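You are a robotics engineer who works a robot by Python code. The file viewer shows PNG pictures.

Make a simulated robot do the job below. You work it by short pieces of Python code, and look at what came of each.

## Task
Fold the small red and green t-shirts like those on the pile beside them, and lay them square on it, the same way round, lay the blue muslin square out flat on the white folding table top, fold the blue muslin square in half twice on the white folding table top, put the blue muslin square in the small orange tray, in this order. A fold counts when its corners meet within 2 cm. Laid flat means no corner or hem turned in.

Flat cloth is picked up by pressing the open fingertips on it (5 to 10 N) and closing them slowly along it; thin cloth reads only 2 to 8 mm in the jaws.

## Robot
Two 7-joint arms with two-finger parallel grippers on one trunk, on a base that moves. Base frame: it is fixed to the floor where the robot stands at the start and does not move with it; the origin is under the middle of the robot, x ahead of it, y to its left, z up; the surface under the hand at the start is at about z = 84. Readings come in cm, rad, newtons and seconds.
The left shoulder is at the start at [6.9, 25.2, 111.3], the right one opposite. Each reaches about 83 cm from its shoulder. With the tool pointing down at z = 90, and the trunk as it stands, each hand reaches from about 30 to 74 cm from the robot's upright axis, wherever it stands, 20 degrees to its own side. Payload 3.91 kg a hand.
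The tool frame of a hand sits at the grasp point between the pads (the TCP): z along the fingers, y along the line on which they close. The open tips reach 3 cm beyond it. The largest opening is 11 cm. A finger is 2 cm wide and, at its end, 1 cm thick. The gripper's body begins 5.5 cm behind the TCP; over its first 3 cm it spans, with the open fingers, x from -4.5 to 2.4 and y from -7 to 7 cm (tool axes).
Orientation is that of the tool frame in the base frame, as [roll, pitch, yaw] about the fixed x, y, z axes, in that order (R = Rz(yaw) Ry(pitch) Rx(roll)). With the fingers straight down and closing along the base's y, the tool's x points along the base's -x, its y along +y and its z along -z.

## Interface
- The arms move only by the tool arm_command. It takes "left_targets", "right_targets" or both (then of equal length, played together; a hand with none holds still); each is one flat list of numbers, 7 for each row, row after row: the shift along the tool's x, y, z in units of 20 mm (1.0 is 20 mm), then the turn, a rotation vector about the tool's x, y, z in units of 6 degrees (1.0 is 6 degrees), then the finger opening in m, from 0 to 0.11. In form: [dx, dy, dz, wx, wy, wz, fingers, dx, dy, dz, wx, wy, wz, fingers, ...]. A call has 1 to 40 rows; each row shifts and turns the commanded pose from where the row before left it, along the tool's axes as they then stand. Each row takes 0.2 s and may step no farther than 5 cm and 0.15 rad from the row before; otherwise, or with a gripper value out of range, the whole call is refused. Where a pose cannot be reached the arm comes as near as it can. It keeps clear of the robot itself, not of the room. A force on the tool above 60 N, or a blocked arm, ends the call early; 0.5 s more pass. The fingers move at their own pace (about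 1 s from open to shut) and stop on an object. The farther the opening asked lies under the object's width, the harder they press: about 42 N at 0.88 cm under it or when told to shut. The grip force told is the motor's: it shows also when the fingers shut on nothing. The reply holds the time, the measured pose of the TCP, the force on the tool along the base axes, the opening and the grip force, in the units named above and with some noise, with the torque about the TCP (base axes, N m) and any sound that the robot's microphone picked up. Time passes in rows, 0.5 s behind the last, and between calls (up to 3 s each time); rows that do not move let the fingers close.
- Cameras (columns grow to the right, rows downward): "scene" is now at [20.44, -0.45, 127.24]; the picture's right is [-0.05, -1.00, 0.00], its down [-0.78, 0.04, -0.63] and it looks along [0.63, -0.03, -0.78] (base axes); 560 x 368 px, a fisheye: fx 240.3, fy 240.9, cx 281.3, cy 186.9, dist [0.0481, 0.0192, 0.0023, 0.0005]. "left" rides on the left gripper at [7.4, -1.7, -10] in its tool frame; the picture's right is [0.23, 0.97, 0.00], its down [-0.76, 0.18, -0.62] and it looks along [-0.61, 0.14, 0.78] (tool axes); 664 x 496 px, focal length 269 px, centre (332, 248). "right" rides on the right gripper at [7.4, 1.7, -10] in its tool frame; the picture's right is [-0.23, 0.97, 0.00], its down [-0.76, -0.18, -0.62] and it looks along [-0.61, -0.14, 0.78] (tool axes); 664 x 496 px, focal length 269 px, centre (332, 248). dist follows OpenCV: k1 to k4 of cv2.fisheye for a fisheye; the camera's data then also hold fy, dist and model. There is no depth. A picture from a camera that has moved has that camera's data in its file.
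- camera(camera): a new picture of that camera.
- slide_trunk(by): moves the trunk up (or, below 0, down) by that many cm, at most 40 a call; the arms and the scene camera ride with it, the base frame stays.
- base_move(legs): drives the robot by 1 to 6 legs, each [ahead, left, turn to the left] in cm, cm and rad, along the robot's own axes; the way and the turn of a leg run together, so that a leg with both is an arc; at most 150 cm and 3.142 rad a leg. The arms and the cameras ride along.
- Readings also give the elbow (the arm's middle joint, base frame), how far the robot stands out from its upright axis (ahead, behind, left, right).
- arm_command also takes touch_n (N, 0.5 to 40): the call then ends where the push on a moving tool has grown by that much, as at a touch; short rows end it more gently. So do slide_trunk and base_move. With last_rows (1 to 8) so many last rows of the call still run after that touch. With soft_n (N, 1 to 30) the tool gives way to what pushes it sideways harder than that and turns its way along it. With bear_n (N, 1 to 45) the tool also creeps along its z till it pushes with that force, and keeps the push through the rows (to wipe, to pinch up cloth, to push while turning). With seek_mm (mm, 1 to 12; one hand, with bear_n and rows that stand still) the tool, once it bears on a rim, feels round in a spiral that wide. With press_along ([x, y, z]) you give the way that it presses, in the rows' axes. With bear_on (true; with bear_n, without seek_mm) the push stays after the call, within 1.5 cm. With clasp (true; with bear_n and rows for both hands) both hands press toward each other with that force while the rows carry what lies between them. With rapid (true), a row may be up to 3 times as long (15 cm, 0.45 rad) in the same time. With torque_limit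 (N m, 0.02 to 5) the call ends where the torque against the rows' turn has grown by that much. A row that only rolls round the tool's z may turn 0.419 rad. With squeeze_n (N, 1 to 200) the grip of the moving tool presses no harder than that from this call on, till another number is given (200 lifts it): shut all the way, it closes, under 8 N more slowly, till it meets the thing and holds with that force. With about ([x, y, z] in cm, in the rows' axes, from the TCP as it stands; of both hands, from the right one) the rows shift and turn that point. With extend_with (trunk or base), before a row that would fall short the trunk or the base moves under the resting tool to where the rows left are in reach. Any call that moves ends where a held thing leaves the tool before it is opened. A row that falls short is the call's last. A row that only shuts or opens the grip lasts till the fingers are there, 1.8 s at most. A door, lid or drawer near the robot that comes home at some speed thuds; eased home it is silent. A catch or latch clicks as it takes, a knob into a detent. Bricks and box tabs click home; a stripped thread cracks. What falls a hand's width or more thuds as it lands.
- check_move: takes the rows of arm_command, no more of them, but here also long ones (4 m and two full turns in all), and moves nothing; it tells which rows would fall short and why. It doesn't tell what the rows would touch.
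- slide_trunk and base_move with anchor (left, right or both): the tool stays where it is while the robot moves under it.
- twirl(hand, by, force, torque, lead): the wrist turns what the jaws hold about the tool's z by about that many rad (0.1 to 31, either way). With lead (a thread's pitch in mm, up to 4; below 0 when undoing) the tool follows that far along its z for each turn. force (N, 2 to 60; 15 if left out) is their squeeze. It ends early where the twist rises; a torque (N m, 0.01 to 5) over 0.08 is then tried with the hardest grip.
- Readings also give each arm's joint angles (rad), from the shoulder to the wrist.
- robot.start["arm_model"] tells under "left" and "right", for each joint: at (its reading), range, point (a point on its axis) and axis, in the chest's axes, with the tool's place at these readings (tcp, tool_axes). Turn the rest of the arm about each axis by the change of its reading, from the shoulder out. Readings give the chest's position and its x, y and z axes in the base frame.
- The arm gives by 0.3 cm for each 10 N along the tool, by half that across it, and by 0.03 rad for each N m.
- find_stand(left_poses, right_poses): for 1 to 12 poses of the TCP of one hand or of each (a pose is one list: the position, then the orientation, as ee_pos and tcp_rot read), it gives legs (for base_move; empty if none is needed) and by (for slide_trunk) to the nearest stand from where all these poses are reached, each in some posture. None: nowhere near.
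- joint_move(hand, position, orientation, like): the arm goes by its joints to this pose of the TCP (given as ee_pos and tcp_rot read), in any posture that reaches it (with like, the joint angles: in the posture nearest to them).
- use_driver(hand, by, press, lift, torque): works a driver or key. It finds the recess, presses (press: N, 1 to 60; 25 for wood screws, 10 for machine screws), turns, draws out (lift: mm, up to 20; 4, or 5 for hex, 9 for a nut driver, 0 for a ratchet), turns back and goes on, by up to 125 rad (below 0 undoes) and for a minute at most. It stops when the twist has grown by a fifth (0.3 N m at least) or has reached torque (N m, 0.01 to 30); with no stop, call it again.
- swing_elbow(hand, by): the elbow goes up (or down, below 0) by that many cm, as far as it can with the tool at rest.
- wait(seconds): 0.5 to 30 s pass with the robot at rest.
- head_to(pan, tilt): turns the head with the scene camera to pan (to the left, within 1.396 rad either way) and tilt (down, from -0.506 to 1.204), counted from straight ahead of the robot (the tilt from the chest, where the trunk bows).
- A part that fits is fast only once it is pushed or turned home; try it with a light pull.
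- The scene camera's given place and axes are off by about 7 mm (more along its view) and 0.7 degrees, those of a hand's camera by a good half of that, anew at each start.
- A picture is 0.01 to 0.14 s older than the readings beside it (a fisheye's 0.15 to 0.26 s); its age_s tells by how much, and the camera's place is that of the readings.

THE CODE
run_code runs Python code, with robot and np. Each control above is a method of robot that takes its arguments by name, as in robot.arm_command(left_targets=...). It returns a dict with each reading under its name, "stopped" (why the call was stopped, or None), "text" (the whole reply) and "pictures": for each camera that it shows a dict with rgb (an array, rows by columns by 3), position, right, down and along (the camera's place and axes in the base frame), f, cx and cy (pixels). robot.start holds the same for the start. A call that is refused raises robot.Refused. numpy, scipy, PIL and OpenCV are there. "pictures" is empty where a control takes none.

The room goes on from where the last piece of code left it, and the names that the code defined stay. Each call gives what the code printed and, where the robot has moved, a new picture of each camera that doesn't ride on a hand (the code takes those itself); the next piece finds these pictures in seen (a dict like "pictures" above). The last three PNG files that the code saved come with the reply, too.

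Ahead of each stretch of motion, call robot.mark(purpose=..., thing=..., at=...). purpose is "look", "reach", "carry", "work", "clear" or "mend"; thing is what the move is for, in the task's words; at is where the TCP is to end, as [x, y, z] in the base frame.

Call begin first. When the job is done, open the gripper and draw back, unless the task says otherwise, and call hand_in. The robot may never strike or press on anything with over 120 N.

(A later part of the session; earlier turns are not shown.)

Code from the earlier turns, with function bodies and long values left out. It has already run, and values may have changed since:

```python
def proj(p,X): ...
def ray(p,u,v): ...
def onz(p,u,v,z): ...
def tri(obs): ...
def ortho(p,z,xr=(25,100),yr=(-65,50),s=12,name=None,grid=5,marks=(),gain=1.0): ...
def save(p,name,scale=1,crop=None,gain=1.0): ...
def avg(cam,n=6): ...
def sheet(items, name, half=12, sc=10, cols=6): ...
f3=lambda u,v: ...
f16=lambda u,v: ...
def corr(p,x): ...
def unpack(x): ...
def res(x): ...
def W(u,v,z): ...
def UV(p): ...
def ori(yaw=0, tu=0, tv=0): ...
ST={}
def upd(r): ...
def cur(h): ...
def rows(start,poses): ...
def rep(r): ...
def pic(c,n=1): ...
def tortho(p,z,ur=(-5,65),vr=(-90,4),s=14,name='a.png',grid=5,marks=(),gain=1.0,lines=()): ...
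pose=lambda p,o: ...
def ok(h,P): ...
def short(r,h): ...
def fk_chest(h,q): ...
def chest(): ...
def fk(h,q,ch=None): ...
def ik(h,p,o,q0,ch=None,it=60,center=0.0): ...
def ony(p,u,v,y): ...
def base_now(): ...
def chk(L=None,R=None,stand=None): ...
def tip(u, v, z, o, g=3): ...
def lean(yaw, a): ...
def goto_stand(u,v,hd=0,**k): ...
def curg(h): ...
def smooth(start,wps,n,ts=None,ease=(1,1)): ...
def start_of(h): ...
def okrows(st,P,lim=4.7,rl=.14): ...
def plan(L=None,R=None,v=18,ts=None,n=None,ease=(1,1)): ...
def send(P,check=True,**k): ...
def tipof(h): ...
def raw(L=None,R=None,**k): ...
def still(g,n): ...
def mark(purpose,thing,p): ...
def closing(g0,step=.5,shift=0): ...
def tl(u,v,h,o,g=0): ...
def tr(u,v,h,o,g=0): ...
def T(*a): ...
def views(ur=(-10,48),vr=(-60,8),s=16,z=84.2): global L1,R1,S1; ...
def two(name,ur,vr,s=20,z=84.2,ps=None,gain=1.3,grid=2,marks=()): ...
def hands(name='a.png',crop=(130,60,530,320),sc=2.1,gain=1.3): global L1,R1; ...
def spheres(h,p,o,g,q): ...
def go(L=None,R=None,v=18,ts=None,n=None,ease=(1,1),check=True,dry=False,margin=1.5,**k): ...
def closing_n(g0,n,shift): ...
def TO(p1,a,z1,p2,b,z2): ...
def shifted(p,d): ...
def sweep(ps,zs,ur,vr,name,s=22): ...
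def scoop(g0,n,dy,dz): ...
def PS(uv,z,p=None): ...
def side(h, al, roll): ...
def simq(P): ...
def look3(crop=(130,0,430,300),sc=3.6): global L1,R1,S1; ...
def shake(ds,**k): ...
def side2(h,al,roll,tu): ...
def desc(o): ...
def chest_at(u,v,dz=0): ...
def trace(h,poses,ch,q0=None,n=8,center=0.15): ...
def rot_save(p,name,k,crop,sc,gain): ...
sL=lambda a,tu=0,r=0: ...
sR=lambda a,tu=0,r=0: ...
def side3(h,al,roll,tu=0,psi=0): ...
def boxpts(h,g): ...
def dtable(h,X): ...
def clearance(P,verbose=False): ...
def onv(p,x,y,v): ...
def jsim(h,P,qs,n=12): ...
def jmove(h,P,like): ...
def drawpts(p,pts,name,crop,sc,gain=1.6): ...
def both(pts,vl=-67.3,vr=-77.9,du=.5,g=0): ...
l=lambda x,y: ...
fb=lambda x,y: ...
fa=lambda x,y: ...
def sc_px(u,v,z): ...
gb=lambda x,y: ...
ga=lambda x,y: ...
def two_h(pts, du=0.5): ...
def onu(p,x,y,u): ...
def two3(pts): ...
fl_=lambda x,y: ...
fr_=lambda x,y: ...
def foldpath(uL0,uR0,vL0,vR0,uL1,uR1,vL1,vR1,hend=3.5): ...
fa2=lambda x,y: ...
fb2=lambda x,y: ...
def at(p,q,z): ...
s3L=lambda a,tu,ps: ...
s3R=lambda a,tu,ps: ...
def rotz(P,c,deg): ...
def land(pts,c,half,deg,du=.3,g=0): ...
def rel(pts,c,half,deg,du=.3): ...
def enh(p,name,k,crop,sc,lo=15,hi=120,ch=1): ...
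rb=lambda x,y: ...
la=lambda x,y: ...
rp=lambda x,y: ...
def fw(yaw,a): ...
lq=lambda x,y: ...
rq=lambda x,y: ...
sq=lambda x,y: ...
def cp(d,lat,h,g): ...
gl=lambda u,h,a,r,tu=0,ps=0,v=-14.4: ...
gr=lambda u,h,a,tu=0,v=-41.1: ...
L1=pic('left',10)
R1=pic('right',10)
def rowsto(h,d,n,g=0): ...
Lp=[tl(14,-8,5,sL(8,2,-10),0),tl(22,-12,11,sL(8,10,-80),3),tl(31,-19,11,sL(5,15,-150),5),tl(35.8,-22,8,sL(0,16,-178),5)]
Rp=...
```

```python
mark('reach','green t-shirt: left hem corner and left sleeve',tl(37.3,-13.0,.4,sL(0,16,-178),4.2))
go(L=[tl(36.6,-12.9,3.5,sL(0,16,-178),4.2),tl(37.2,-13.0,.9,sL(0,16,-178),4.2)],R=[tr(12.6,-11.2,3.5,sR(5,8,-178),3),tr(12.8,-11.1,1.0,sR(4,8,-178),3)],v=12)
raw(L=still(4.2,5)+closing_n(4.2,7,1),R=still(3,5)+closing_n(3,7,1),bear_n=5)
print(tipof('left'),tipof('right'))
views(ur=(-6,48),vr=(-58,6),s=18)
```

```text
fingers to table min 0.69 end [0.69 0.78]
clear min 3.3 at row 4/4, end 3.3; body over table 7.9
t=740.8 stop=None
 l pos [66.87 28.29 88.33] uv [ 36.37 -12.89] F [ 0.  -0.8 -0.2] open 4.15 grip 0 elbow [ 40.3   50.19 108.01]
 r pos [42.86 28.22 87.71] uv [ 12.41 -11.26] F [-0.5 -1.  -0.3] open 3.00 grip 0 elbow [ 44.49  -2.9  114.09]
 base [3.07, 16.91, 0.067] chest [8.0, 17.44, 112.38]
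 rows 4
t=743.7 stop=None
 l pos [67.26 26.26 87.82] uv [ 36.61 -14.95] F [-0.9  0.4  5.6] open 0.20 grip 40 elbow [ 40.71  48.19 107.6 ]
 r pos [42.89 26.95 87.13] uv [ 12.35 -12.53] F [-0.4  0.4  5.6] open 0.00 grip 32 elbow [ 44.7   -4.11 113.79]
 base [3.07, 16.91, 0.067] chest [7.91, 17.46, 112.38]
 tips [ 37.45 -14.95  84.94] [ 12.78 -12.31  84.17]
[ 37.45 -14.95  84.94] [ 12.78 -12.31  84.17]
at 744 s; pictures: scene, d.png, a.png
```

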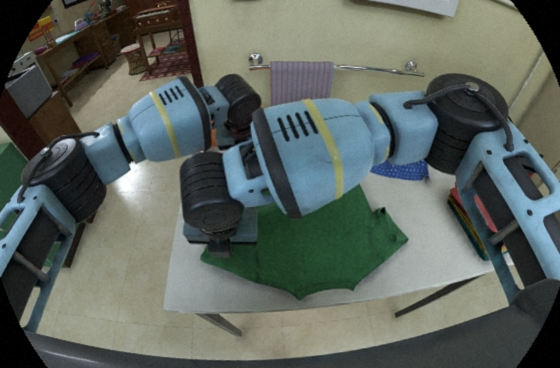

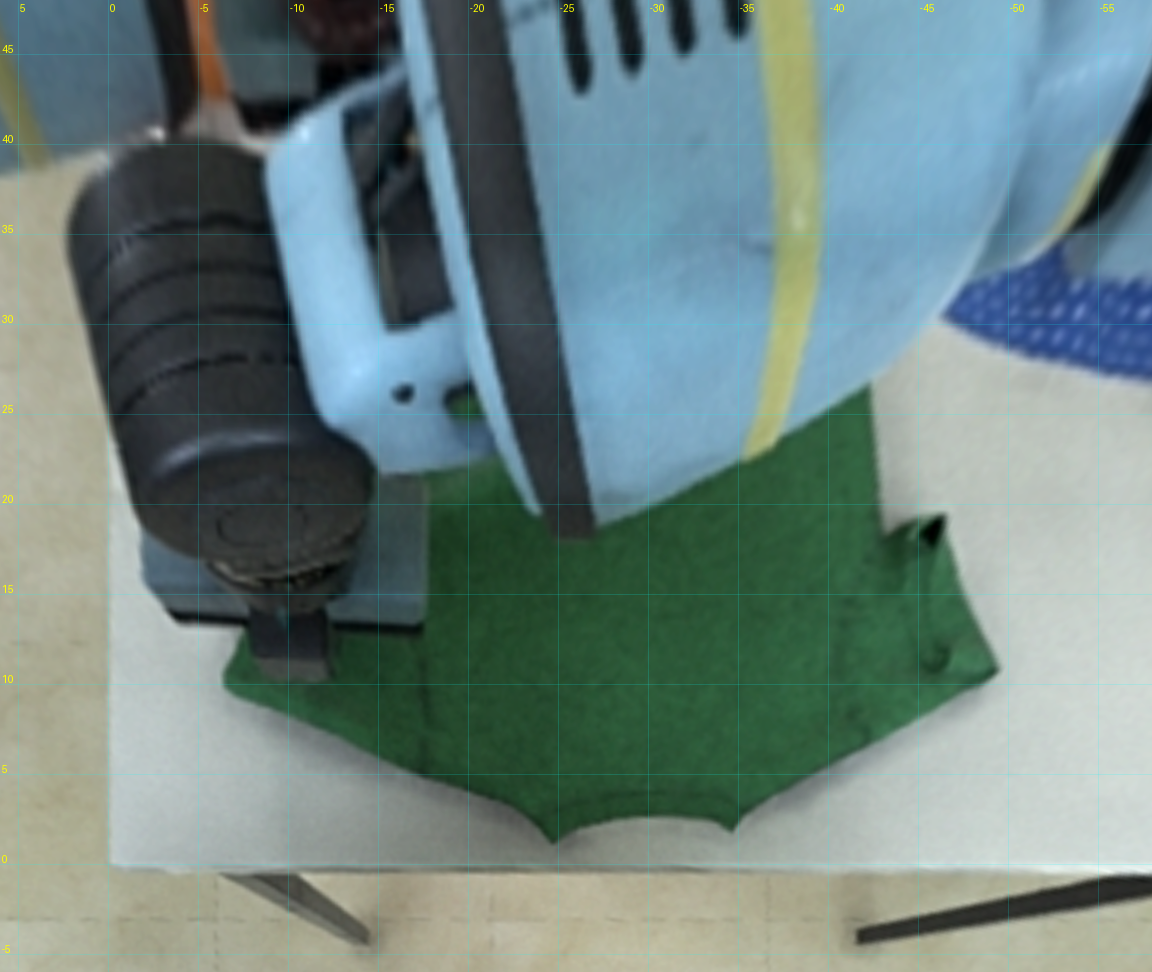

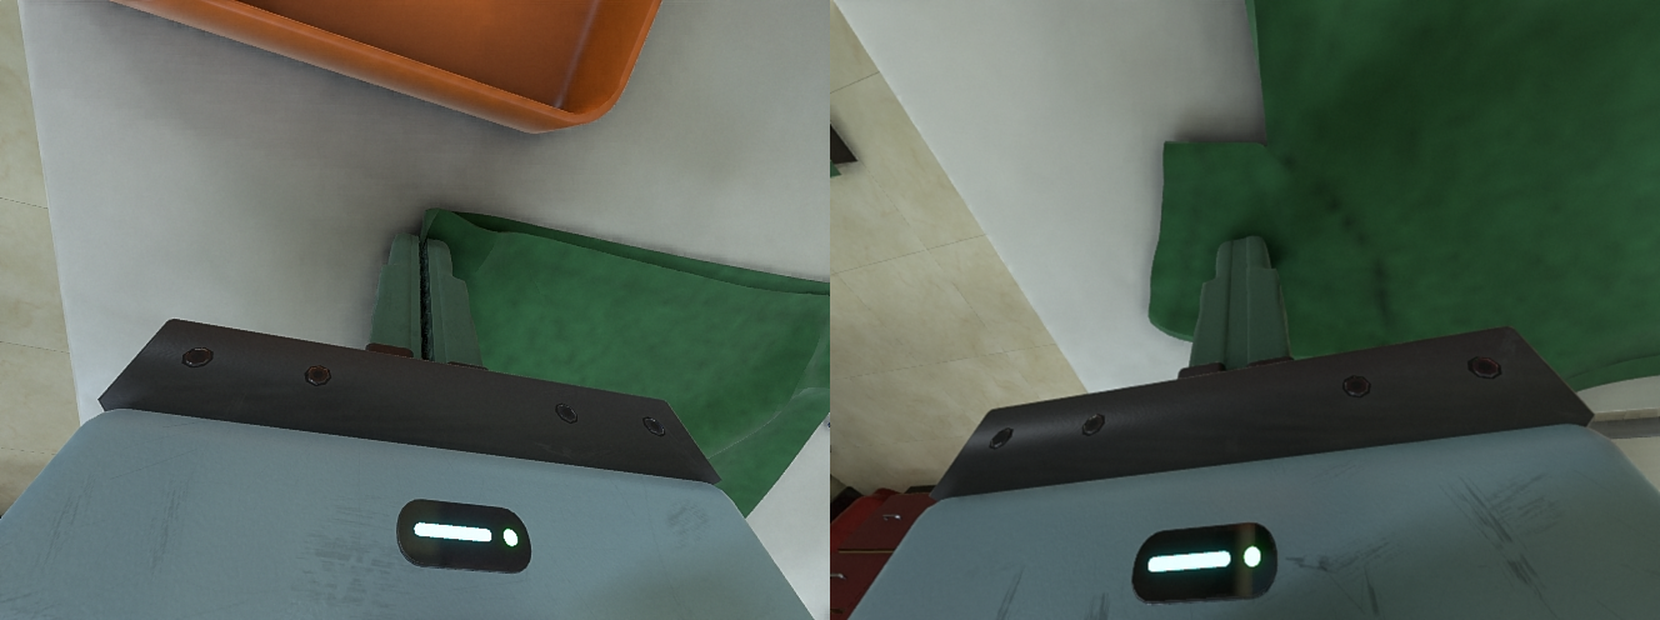

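```python
mark('mend','green t-shirt: left sleeve',tr(12.8,-10.4,.4,sR(-1,8,-178),3.6))
go(R=[tr(12.6,-12.0,1.5,sR(2,8,-178),0.8),tr(12.6,-10.6,1.6,sR(-1,8,-178),3.6),tr(12.7,-10.4,.9,sR(-1,8,-178),3.6)],ts=[.3,.9,1.2] if False else None,n=6)
raw(R=still(3.6,5)+closing_n(3.6,8,.5),bear_n=7)
print(tipof('left'),tipof('right'))
views(ur=(-6,48),vr=(-58,6),s=18)
```

```text
fingers to table min 0.65 end [0.83]
clear min 0.9 at row 5/6, end 0.9; body over table 8.2
[2.96 2.38 1.71 0.93 0.86 0.92]
Traceback (most recent call last):
  File "code268", line 2, in <module>
    go(R=[tr(12.6,-12.0,1.5,sR(2,8,-178),0.8),tr(12.6,-10.6,1.6,sR(-1,8,-178),3.6),tr(12.7,-10.4,.9,sR(-1,8,-178),3.6)],ts=[.3,.9,1.2] if False else None,n=6)
    ~~^^^^^^^^^^^^^^^^^^^^^^^^^^^^^^^^^^^^^^^^^^^^^^^^^^^^^^^^^^^^^^^^^^^^^^^^^^^^^^^^^^^^^^^^^^^^^^^^^^^^^^^^^^^^^^^^^^^^^^^^^^^^^^^^^^^^^^^^^^^^^^^^^^^^^^^^
Exception: clearance
at 744 s; pictures: none, as the robot has not moved
```

```python
for tu in (4,8,12,16):
    print('tu',tu)
    try: go(R=[tr(12.6,-12.0,1.5,sR(2,(8+tu)/2,-178),0.8),tr(12.6,-10.6,1.6,sR(-1,tu,-178),3.6),tr(12.7,-10.4,.9,sR(-1,tu,-178),3.6)],n=6,dry=True,margin=0)
    except Exception as e: print(e)
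```

```text
tu 4
fingers to table min 0.66 end [0.89]
clear min -0.2 at row 6/6, end -0.2; body over table 8.2
  every row is in reach
tu 8
fingers to table min 0.65 end [0.83]
clear min 0.9 at row 5/6, end 0.9; body over table 8.2
  every row is in reach
tu 12
fingers to table min 0.64 end [0.76]
clear min 1.3 at row 5/6, end 1.5; body over table 8.1
  every row is in reach
tu 16
fingers to table min 0.60 end [0.7]
clear min 1.8 at row 5/6, end 1.9; body over table 7.9
  every row is in reach
at 744 s; pictures: scene
```

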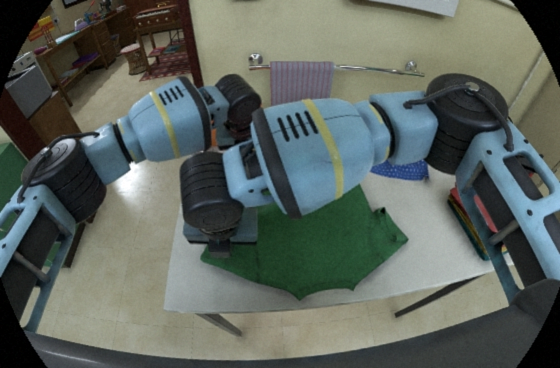

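```python
mark('mend','green t-shirt: left sleeve',tr(12.8,-10.5,.4,sR(-1,14,-178),3.6))
go(R=[tr(12.6,-12.0,1.5,sR(2,11,-178),0.8),tr(12.5,-10.7,1.6,sR(-.5,14,-178),3.6),tr(12.7,-10.5,.9,sR(-.5,14,-178),3.6)],n=6,margin=1.2)
raw(R=still(3.6,5)+closing_n(3.6,8,.5),bear_n=7)
print(tipof('left'),tipof('right'))
views(ur=(-6,48),vr=(-58,6),s=18)
```

```text
fingers to table min 0.63 end [0.76]
clear min 1.7 at row 5/6, end 1.8; body over table 8.1
t=745.2 stop=None
 l pos [67.25 26.24 87.82] uv [ 36.6  -14.97] F [0.1 0.  3.8] open 0.20 grip 39 elbow [ 40.71  48.19 107.6 ]
 r pos [42.45 28.82 87.41] uv [ 12.05 -10.63] F [-0.3 -0.9 -0.3] open 3.60 grip 0 elbow [ 43.99  -0.19 114.87]
 base [3.07, 16.91, 0.067] chest [7.99, 17.44, 112.37]
 rows 6
t=748.4 stop=None
 l pos [67.23 26.23 87.82] uv [ 36.58 -14.97] F [ 0.2 -0.1  3.6] open 0.20 grip 39 elbow [ 40.71  48.19 107.6 ]
 r pos [42.61 27.97 87.16] uv [ 12.15 -11.49] F [-1.7  0.5  6.2] open 0.20 grip 42 elbow [ 44.19  -1.1  114.68]
 base [3.07, 16.91, 0.067] chest [7.95, 17.43, 112.37]
 tips [ 37.42 -14.98  84.94] [ 12.86 -11.51  84.25]
[ 37.42 -14.98  84.94] [ 12.86 -11.51  84.25]
at 748 s; pictures: scene, d.png, a.png
```

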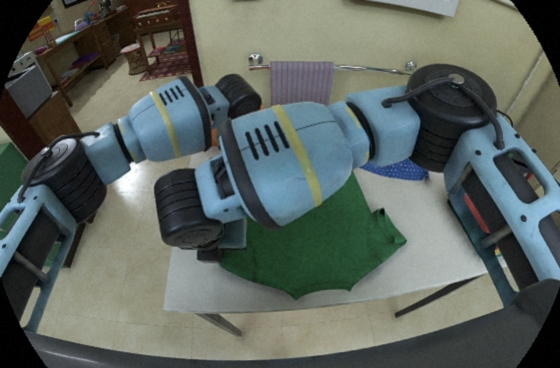

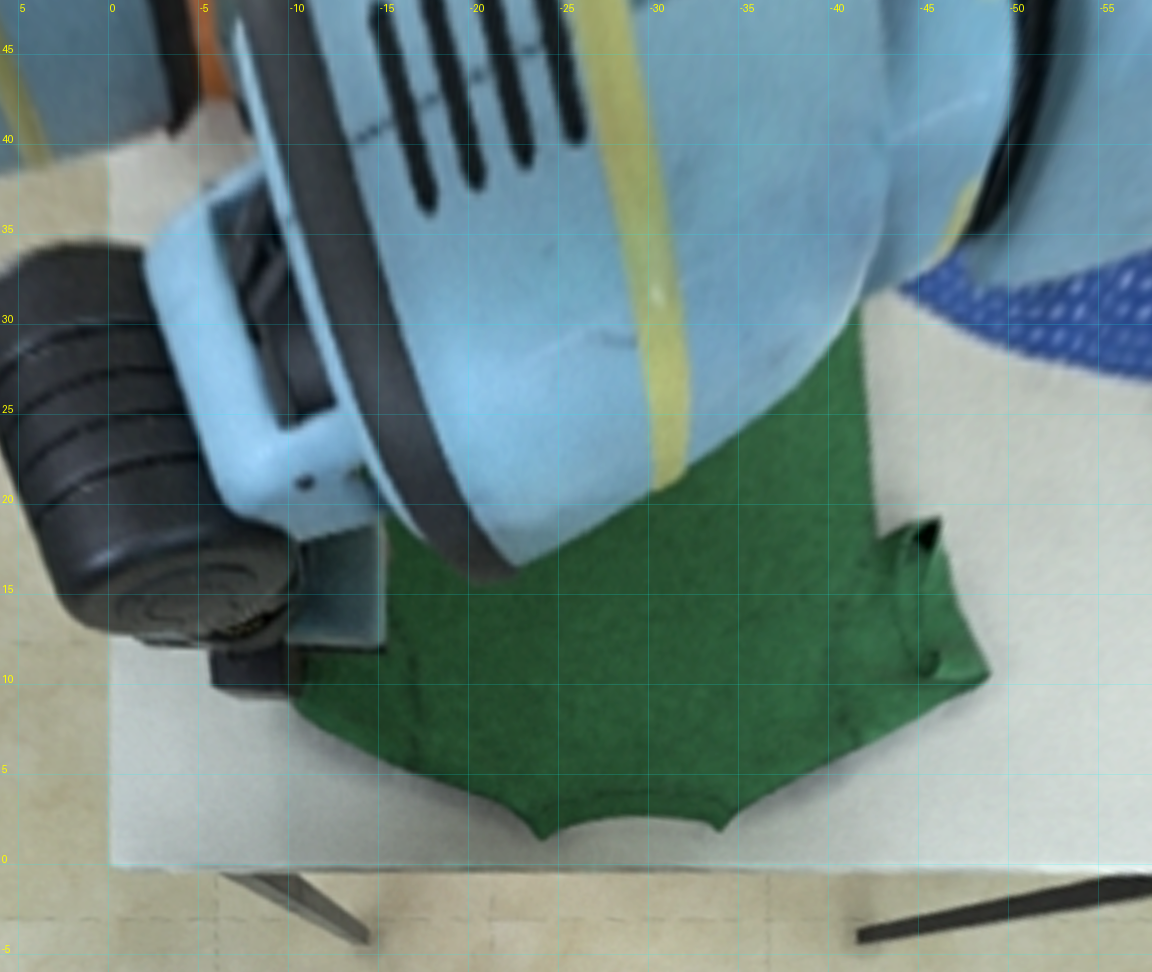

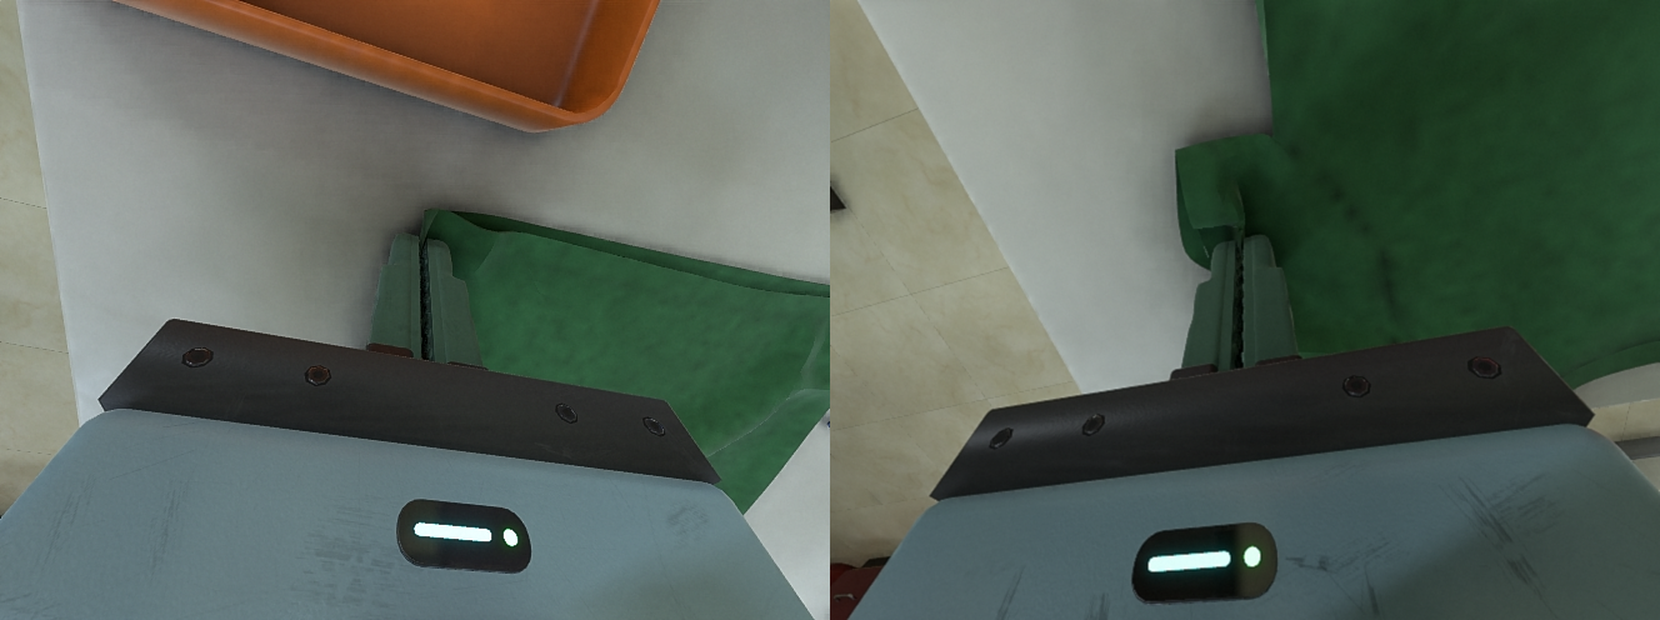

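```python
Lp=[tl(u,v,h,sL(a,16,-178),0) for u,v,h,a in [(37.45,-15.5,2.3,-2),(37.55,-17.2,4.0,-6),(37.7,-19.8,4.8,-12),(37.8,-22.0,4.2,-18),(37.9,-23.2,3.1,-22),(37.9,-23.7,2.2,-24)]]
Rp=[tr(u,v,h,sR(a,t,-178),0) for u,v,h,a,t in [(12.8,-12.8,4,8,14),(12.7,-16.1,7.8,17,13),(12.7,-21.1,9.3,26,12),(12.7,-26.1,7.8,34,11),(12.8,-29.4,4.8,39,10),(12.8,-30.6,3.0,40,10)]]
mark('work','green t-shirt: fold the left side in',Rp[-1])
go(L=Lp,R=Rp,v=14,margin=1.2)
views(ur=(-6,48),vr=(-58,6),s=18)
```

```text
fingers to table min 0.73 end [1.63 2.31]
clear min 2.6 at row 1/12, end 8.3; body over table 4.4
NOT SENT: left hand would fall short: row 9, 10, 11, 12 (row 9: the arm would meet the robot's body; short by 1.2 cm and 0.052 rad; no clear posture reaches the last pose from here; it does with the base 7.1 cm ahead and -7.1 to the left; with extend_with the robot looks for a place from which the rows are in reach)
Traceback (most recent call last):
  File "code271", line 4, in <module>
    go(L=Lp,R=Rp,v=14,margin=1.2)
    ~~^^^^^^^^^^^^^^^^^^^^^^^^^^^
Exception: reach
at 748 s; pictures: scene
```

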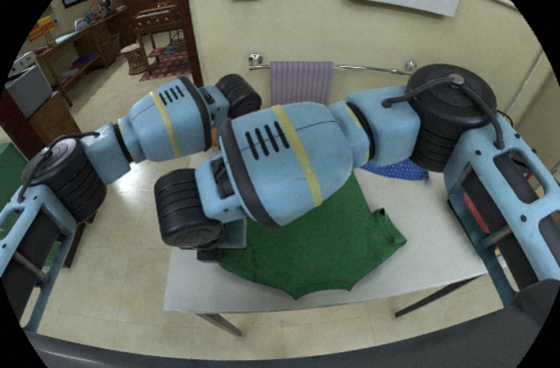

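```python
def mk(aend,tue):
    return [tl(u,v,h,sL(a/24*aend,16+(tue-16)*(-a/24),-178),0) for u,v,h,a in [(37.45,-15.5,2.3,-2),(37.55,-17.2,4.0,-6),(37.7,-19.8,4.8,-12),(37.8,-22.0,4.2,-18),(37.9,-23.2,3.1,-22),(37.9,-23.7,2.2,-24)]]
for ae,te in [(18,16),(18,22),(14,16),(14,22),(10,16),(22,26)]:
    print('---',ae,te)
    try: go(L=mk(ae,te),R=Rp,v=14,margin=1.2,dry=True)
    except Exception as e: print(e)
```

```text
--- 18 16
fingers to table min 0.72 end [1.73 2.31]
clear min 2.6 at row 1/12, end 9.4; body over table 4.4
  left hand would fall short: row 10, 11, 12 (row 10: the arm would meet the robot's body; short by 1.2 cm and 0.035 rad; no clear posture reaches the last pose from here; it does with the base 7.1 cm ahead and -7.1 to the left; it does with the tool turned by [
--- 18 22
fingers to table min 0.72 end [1.64 2.31]
clear min 2.6 at row 1/12, end 8.0; body over table 4.4
  left hand would fall short: row 11, 12 (row 11: the arm would meet the robot's body; short by 0.9 cm and 0.017 rad; no clear posture reaches the last pose from here; it does with the base 0.0 cm ahead and -10.0 to the left; it does with the tool turned by [-0.
--- 14 16
fingers to table min 0.71 end [1.79 2.31]
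clear min 2.7 at row 1/12, end 10.5; body over table 4.4
  left hand would fall short: row 10, 11, 12 (row 10: the arm would meet the robot's body; short by 0.4 cm and 0.017 rad; no clear posture reaches the last pose from here; it does with the base 0.0 cm ahead and -10.0 to the left; it does with the tool turned by 
--- 14 22
fingers to table min 0.71 end [1.71 2.31]
clear min 2.6 at row 1/12, end 9.2; body over table 4.4
  every row is in reach
--- 10 16
fingers to table min 0.70 end [1.86 2.31]
clear min 2.7 at row 1/12, end 11.5; body over table 4.4
  every row is in reach
--- 22 26
fingers to table min 0.72 end [1.53 2.31]
clear min 2.6 at row 1/12, end 6.0; body over table 4.4
  left hand would fall short: row 10, 11, 12 (row 10: the arm would meet the robot's body; short by 0.6 cm and 0.017 rad; no clear posture reaches the last pose from here; it does with the base 0.0 cm ahead and -10.0 to the left; it does with the tool turned by
at 748 s; pictures: scene
```

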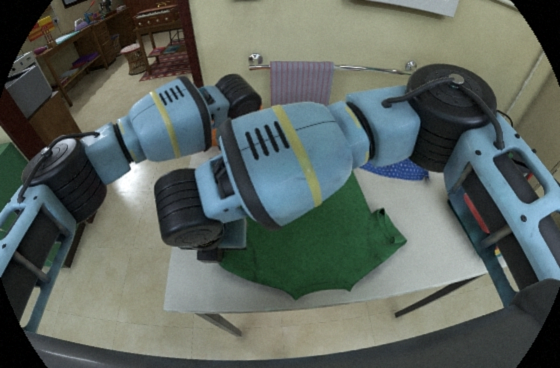

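```python
mark('work','green t-shirt: fold the left side in',Rp[-1])
go(L=mk(12,19),R=Rp,v=14,margin=1.2)
views(ur=(-6,48),vr=(-58,6),s=18)
```

```text
fingers to table min 0.71 end [1.78 2.31]
clear min 2.7 at row 1/12, end 10.5; body over table 4.4
t=751.2 stop=None
 l pos [68.35 16.87 89.27] uv [ 37.03 -24.39] F [-0.3 -0.7 -0.2] open 0.20 grip 39 elbow [ 39.79  32.99 109.08]
 r pos [44.43  6.89 88.83] uv [ 12.46 -32.65] F [-0.2 -0.8 -0.8] open 0.20 grip 42 elbow [ 32.09 -33.69 109.1 ]
 base [3.07, 16.91, 0.067] chest [7.95, 17.44, 112.65]
 rows 12
at 751 s; pictures: scene, d.png, a.png
```

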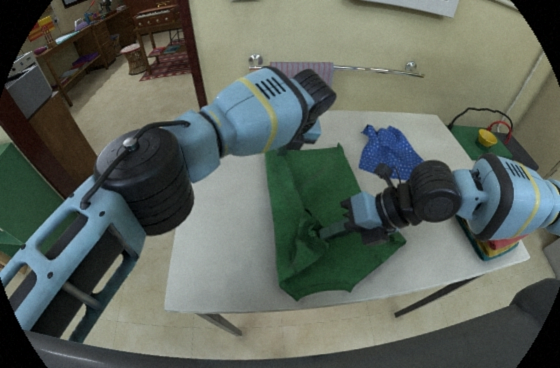

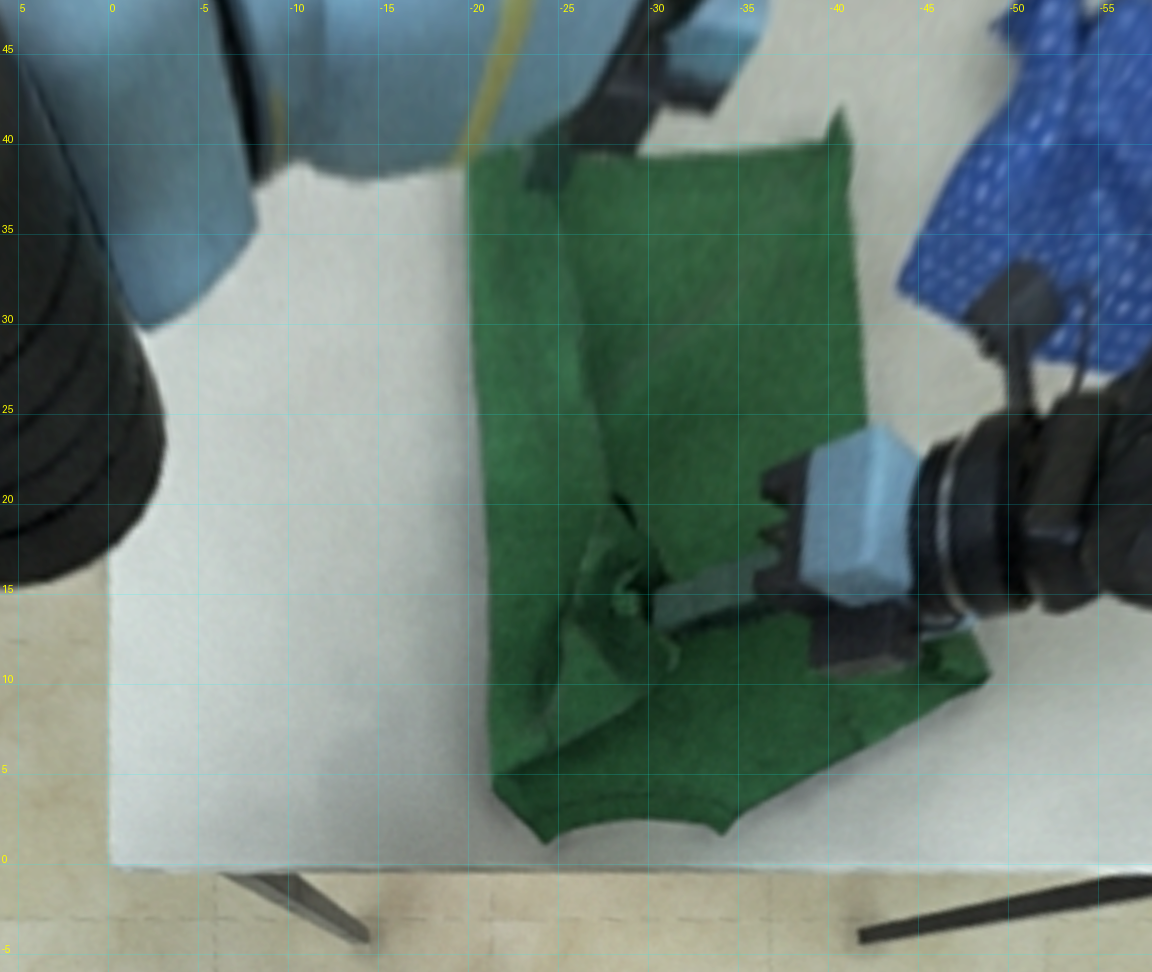

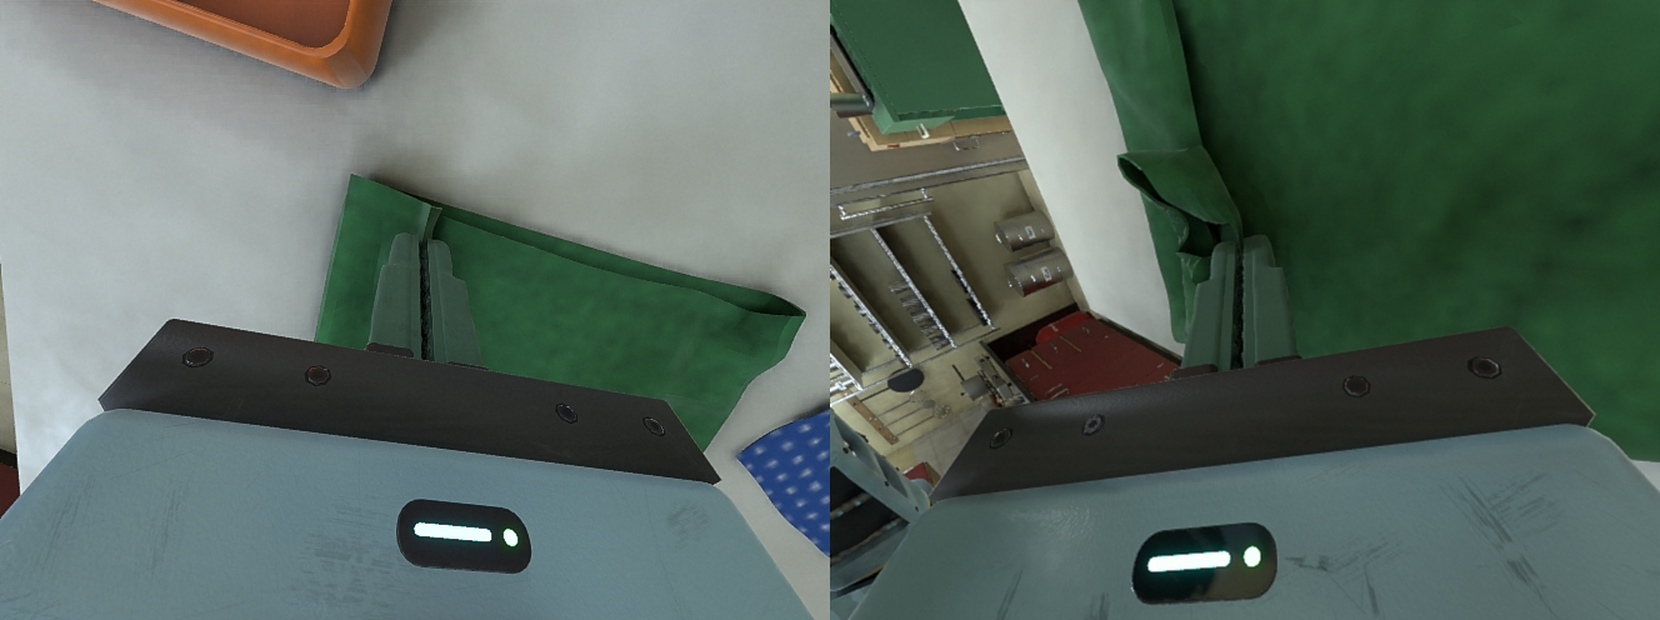

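```python
S1=pic('scene',6)
enh(S1,'a.png',0,(255,130,420,315),6,lo=25,hi=125)
enh(R1,'b.png',0,(150,0,480,330),3,lo=10,hi=110)
```

```text
at 751 s; pictures: a.png, b.png
```

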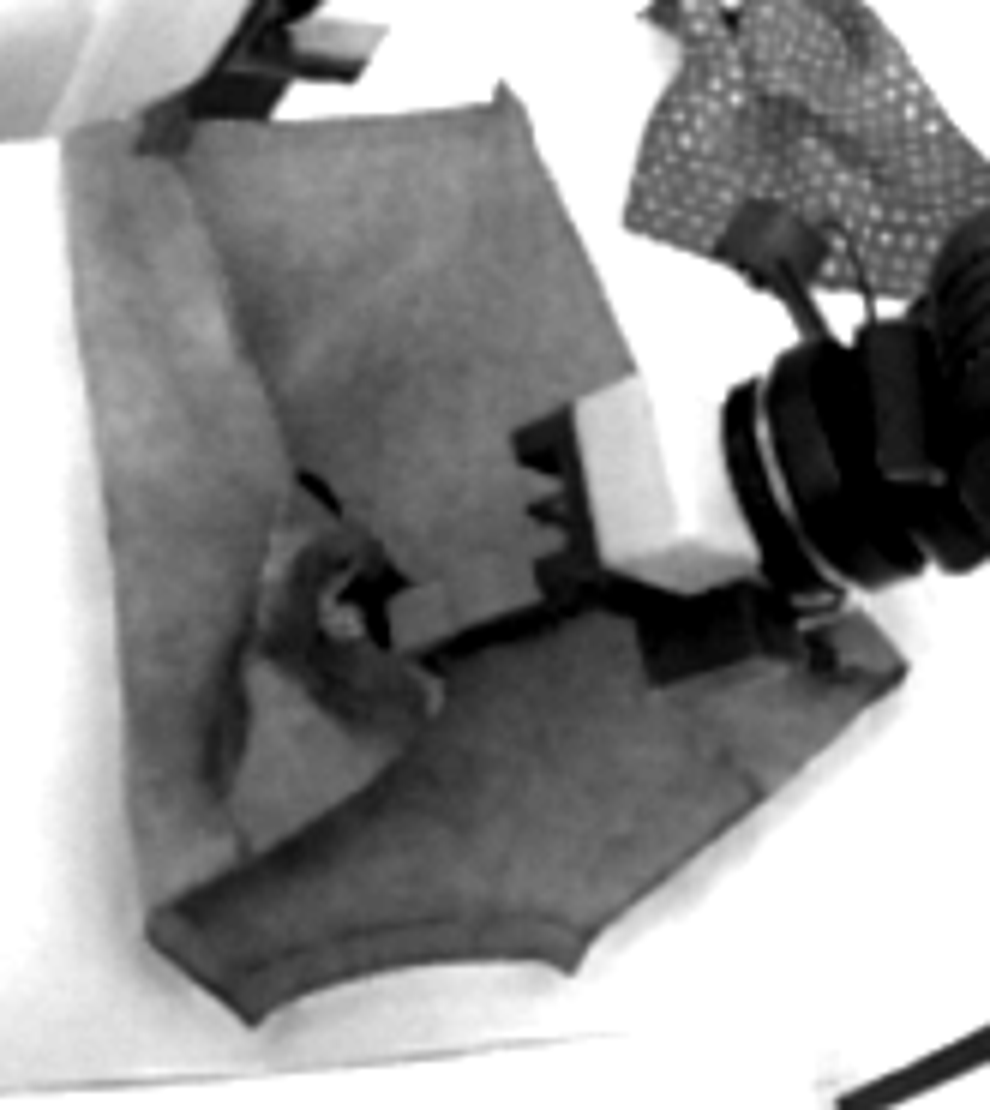

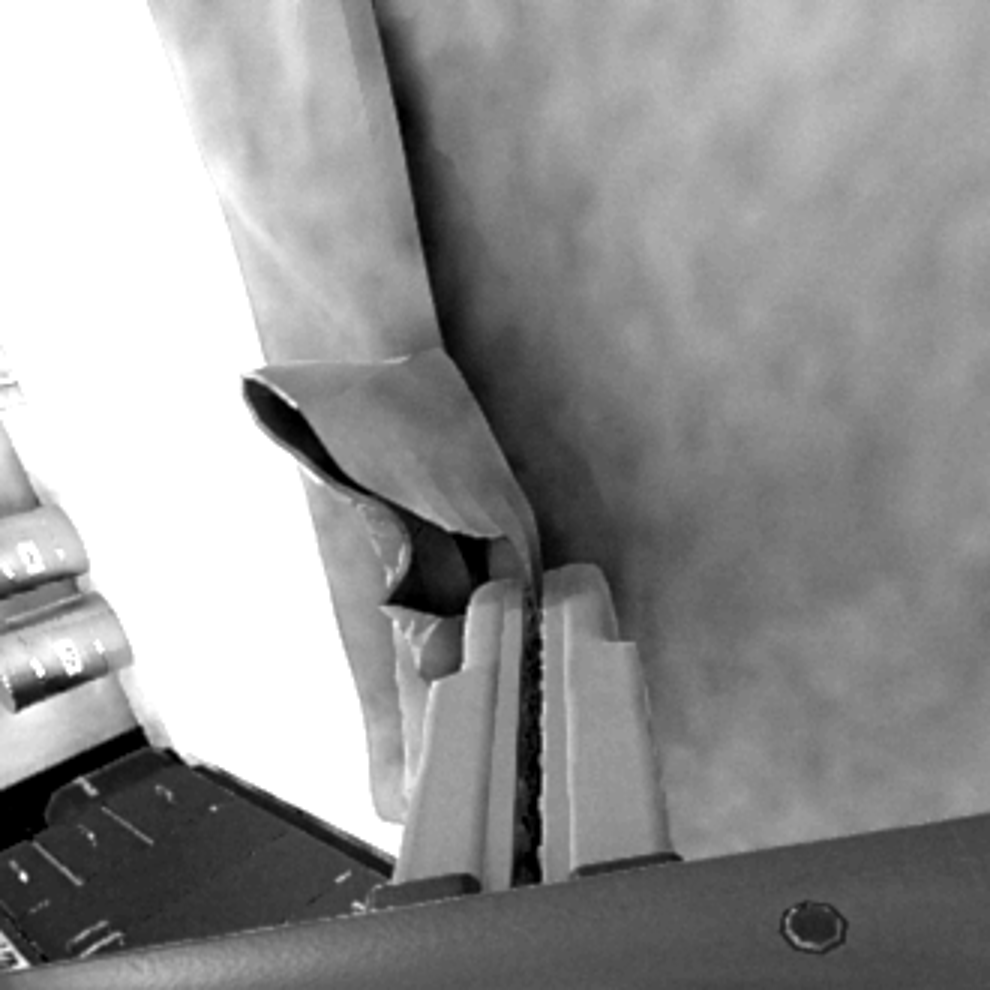

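```python
mark('work','green t-shirt: lay the left side down',tr(12.8,-31.4,2.0,sR(42,10,-178),0))
go(L=[tl(37.9,-23.9,1.7,sL(-12,19,-178),0)],R=[tr(12.8,-31.4,2.0,sR(42,10,-178),0)],n=3)
mark('clear','green t-shirt: let go of the left side',tr(15,-39,8,sR(25,10,-178),3))
Lp=[tl(37.9,-24.4,1.75,sL(-10,19,-178),1.2),tl(37.9,-25.0,1.8,sL(-7,19,-178),2.2),tl(37.8,-26.8,2.0,sL(-1,18,-178),2.4),tl(36.5,-27.6,5,sL(3,17,-178),2.6),tl(33,-26,9,sL(8,15,-178),3)]
Rp=[tr(12.8,-31.2,2.4,sR(42,10,-178),1.2),tr(12.8,-31.2,2.7,sR(42,10,-178),2.2),tr(12.8,-33.8,2.9,sR(42,10,-178),2.2),tr(13.5,-38,5,sR(35,10,-178),2.6),tr(17,-43,9,sR(22,12,-178),3.4)]
go(L=Lp,R=Rp,n=11,margin=1.2)
views(ur=(-6,48),vr=(-58,6),s=18)
```

```text
fingers to table min 1.28 end [1.28 1.28]
clear min 10.7 at row 1/3, end 11.4; body over table 3.0
t=752.2 stop=None
 l pos [68.28 16.83 88.94] uv [ 36.96 -24.42] F [ 0.  -0.5 -0.2] open 0.20 grip 39 elbow [ 39.89  33.4  108.89]
 r pos [44.45  6.2  87.97] uv [ 12.44 -33.34] F [-0.2 -0.7 -0.7] open 0.20 grip 42 elbow [ 31.09 -34.41 108.5 ]
 base [3.07, 16.91, 0.067] chest [7.96, 17.45, 112.65]
 rows 3
fingers to table min 1.27 end [8.49 7.9 ]
clear min 11.2 at row 1/11, end 13.1; body over table 3.5
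t=754.9 stop=None
 l pos [63.66 15.3  96.36] uv [ 32.24 -25.62] F [ 0.2 -0.7 -0.4] open 2.90 grip 0 elbow [ 41.41  43.01 110.99]
 r pos [49.27 -4.29 95.59] uv [ 16.5  -44.14] F [-0.5 -0.6 -0.6] open 3.50 grip 0 elbow [ 27.9  -36.71 113.  ]
 base [3.07, 16.91, 0.067] chest [8.02, 17.47, 112.33]
 rows 11
at 755 s; pictures: scene, d.png, a.png
```

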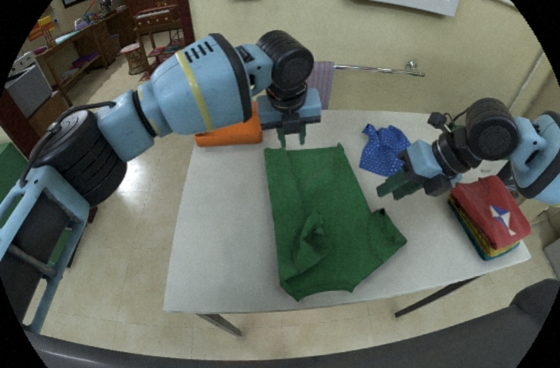

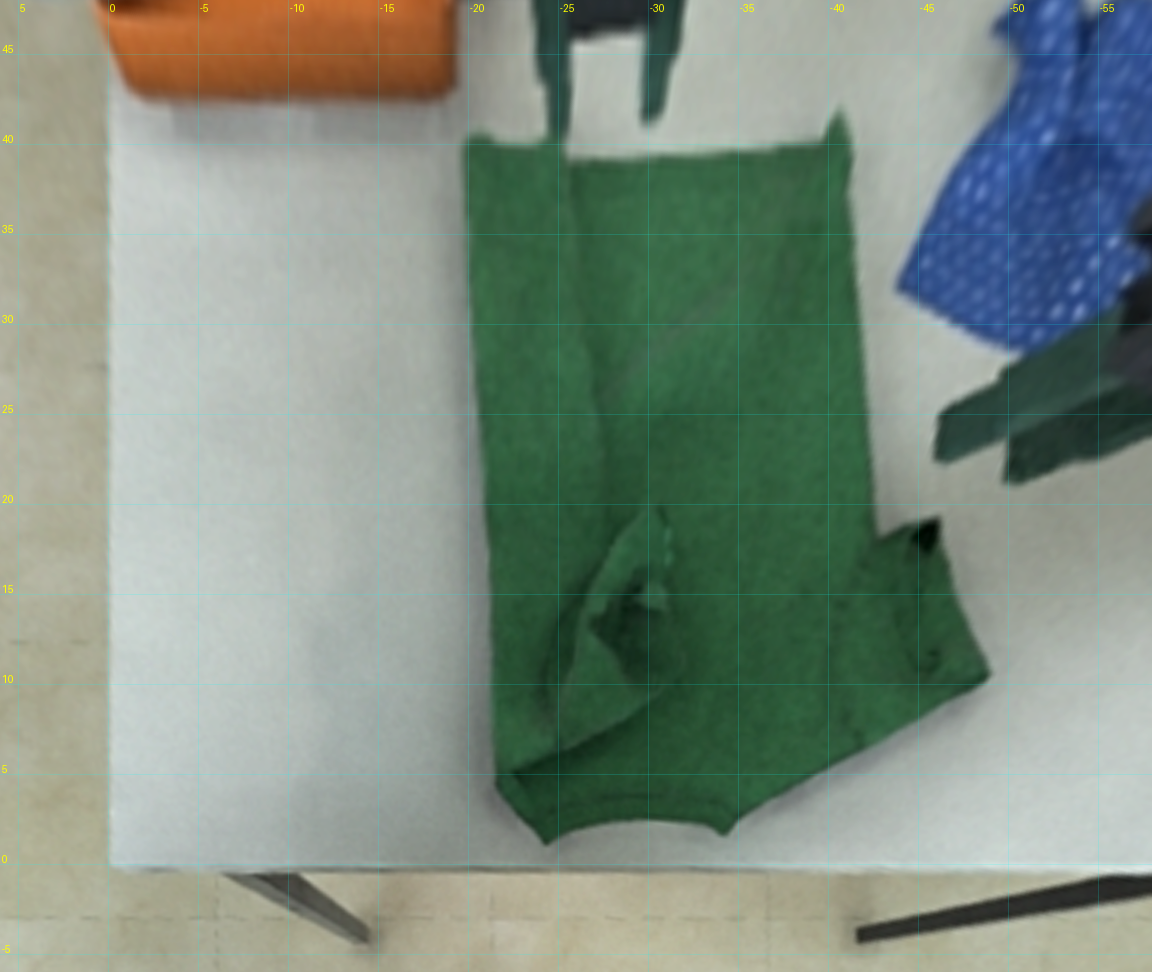

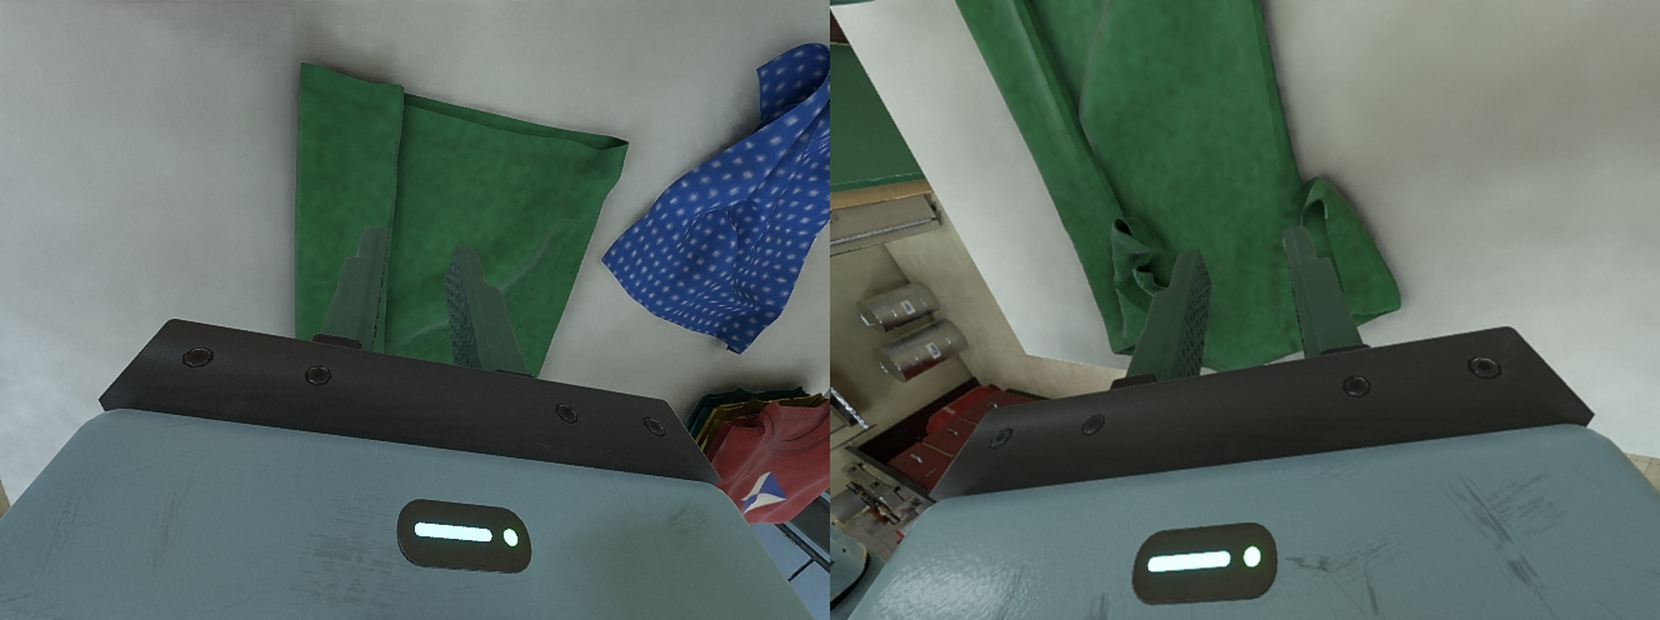

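```python
R1=pic('right',4);S1=pic('scene',6)
enh(R1,'a.png',0,(200,110,480,310),5,lo=10,hi=110)
enh(S1,'b.png',0,(270,190,420,310),8,lo=25,hi=125)
Rk=R1;Sk=S1
```

```text
at 755 s; pictures: a.png, b.png
```

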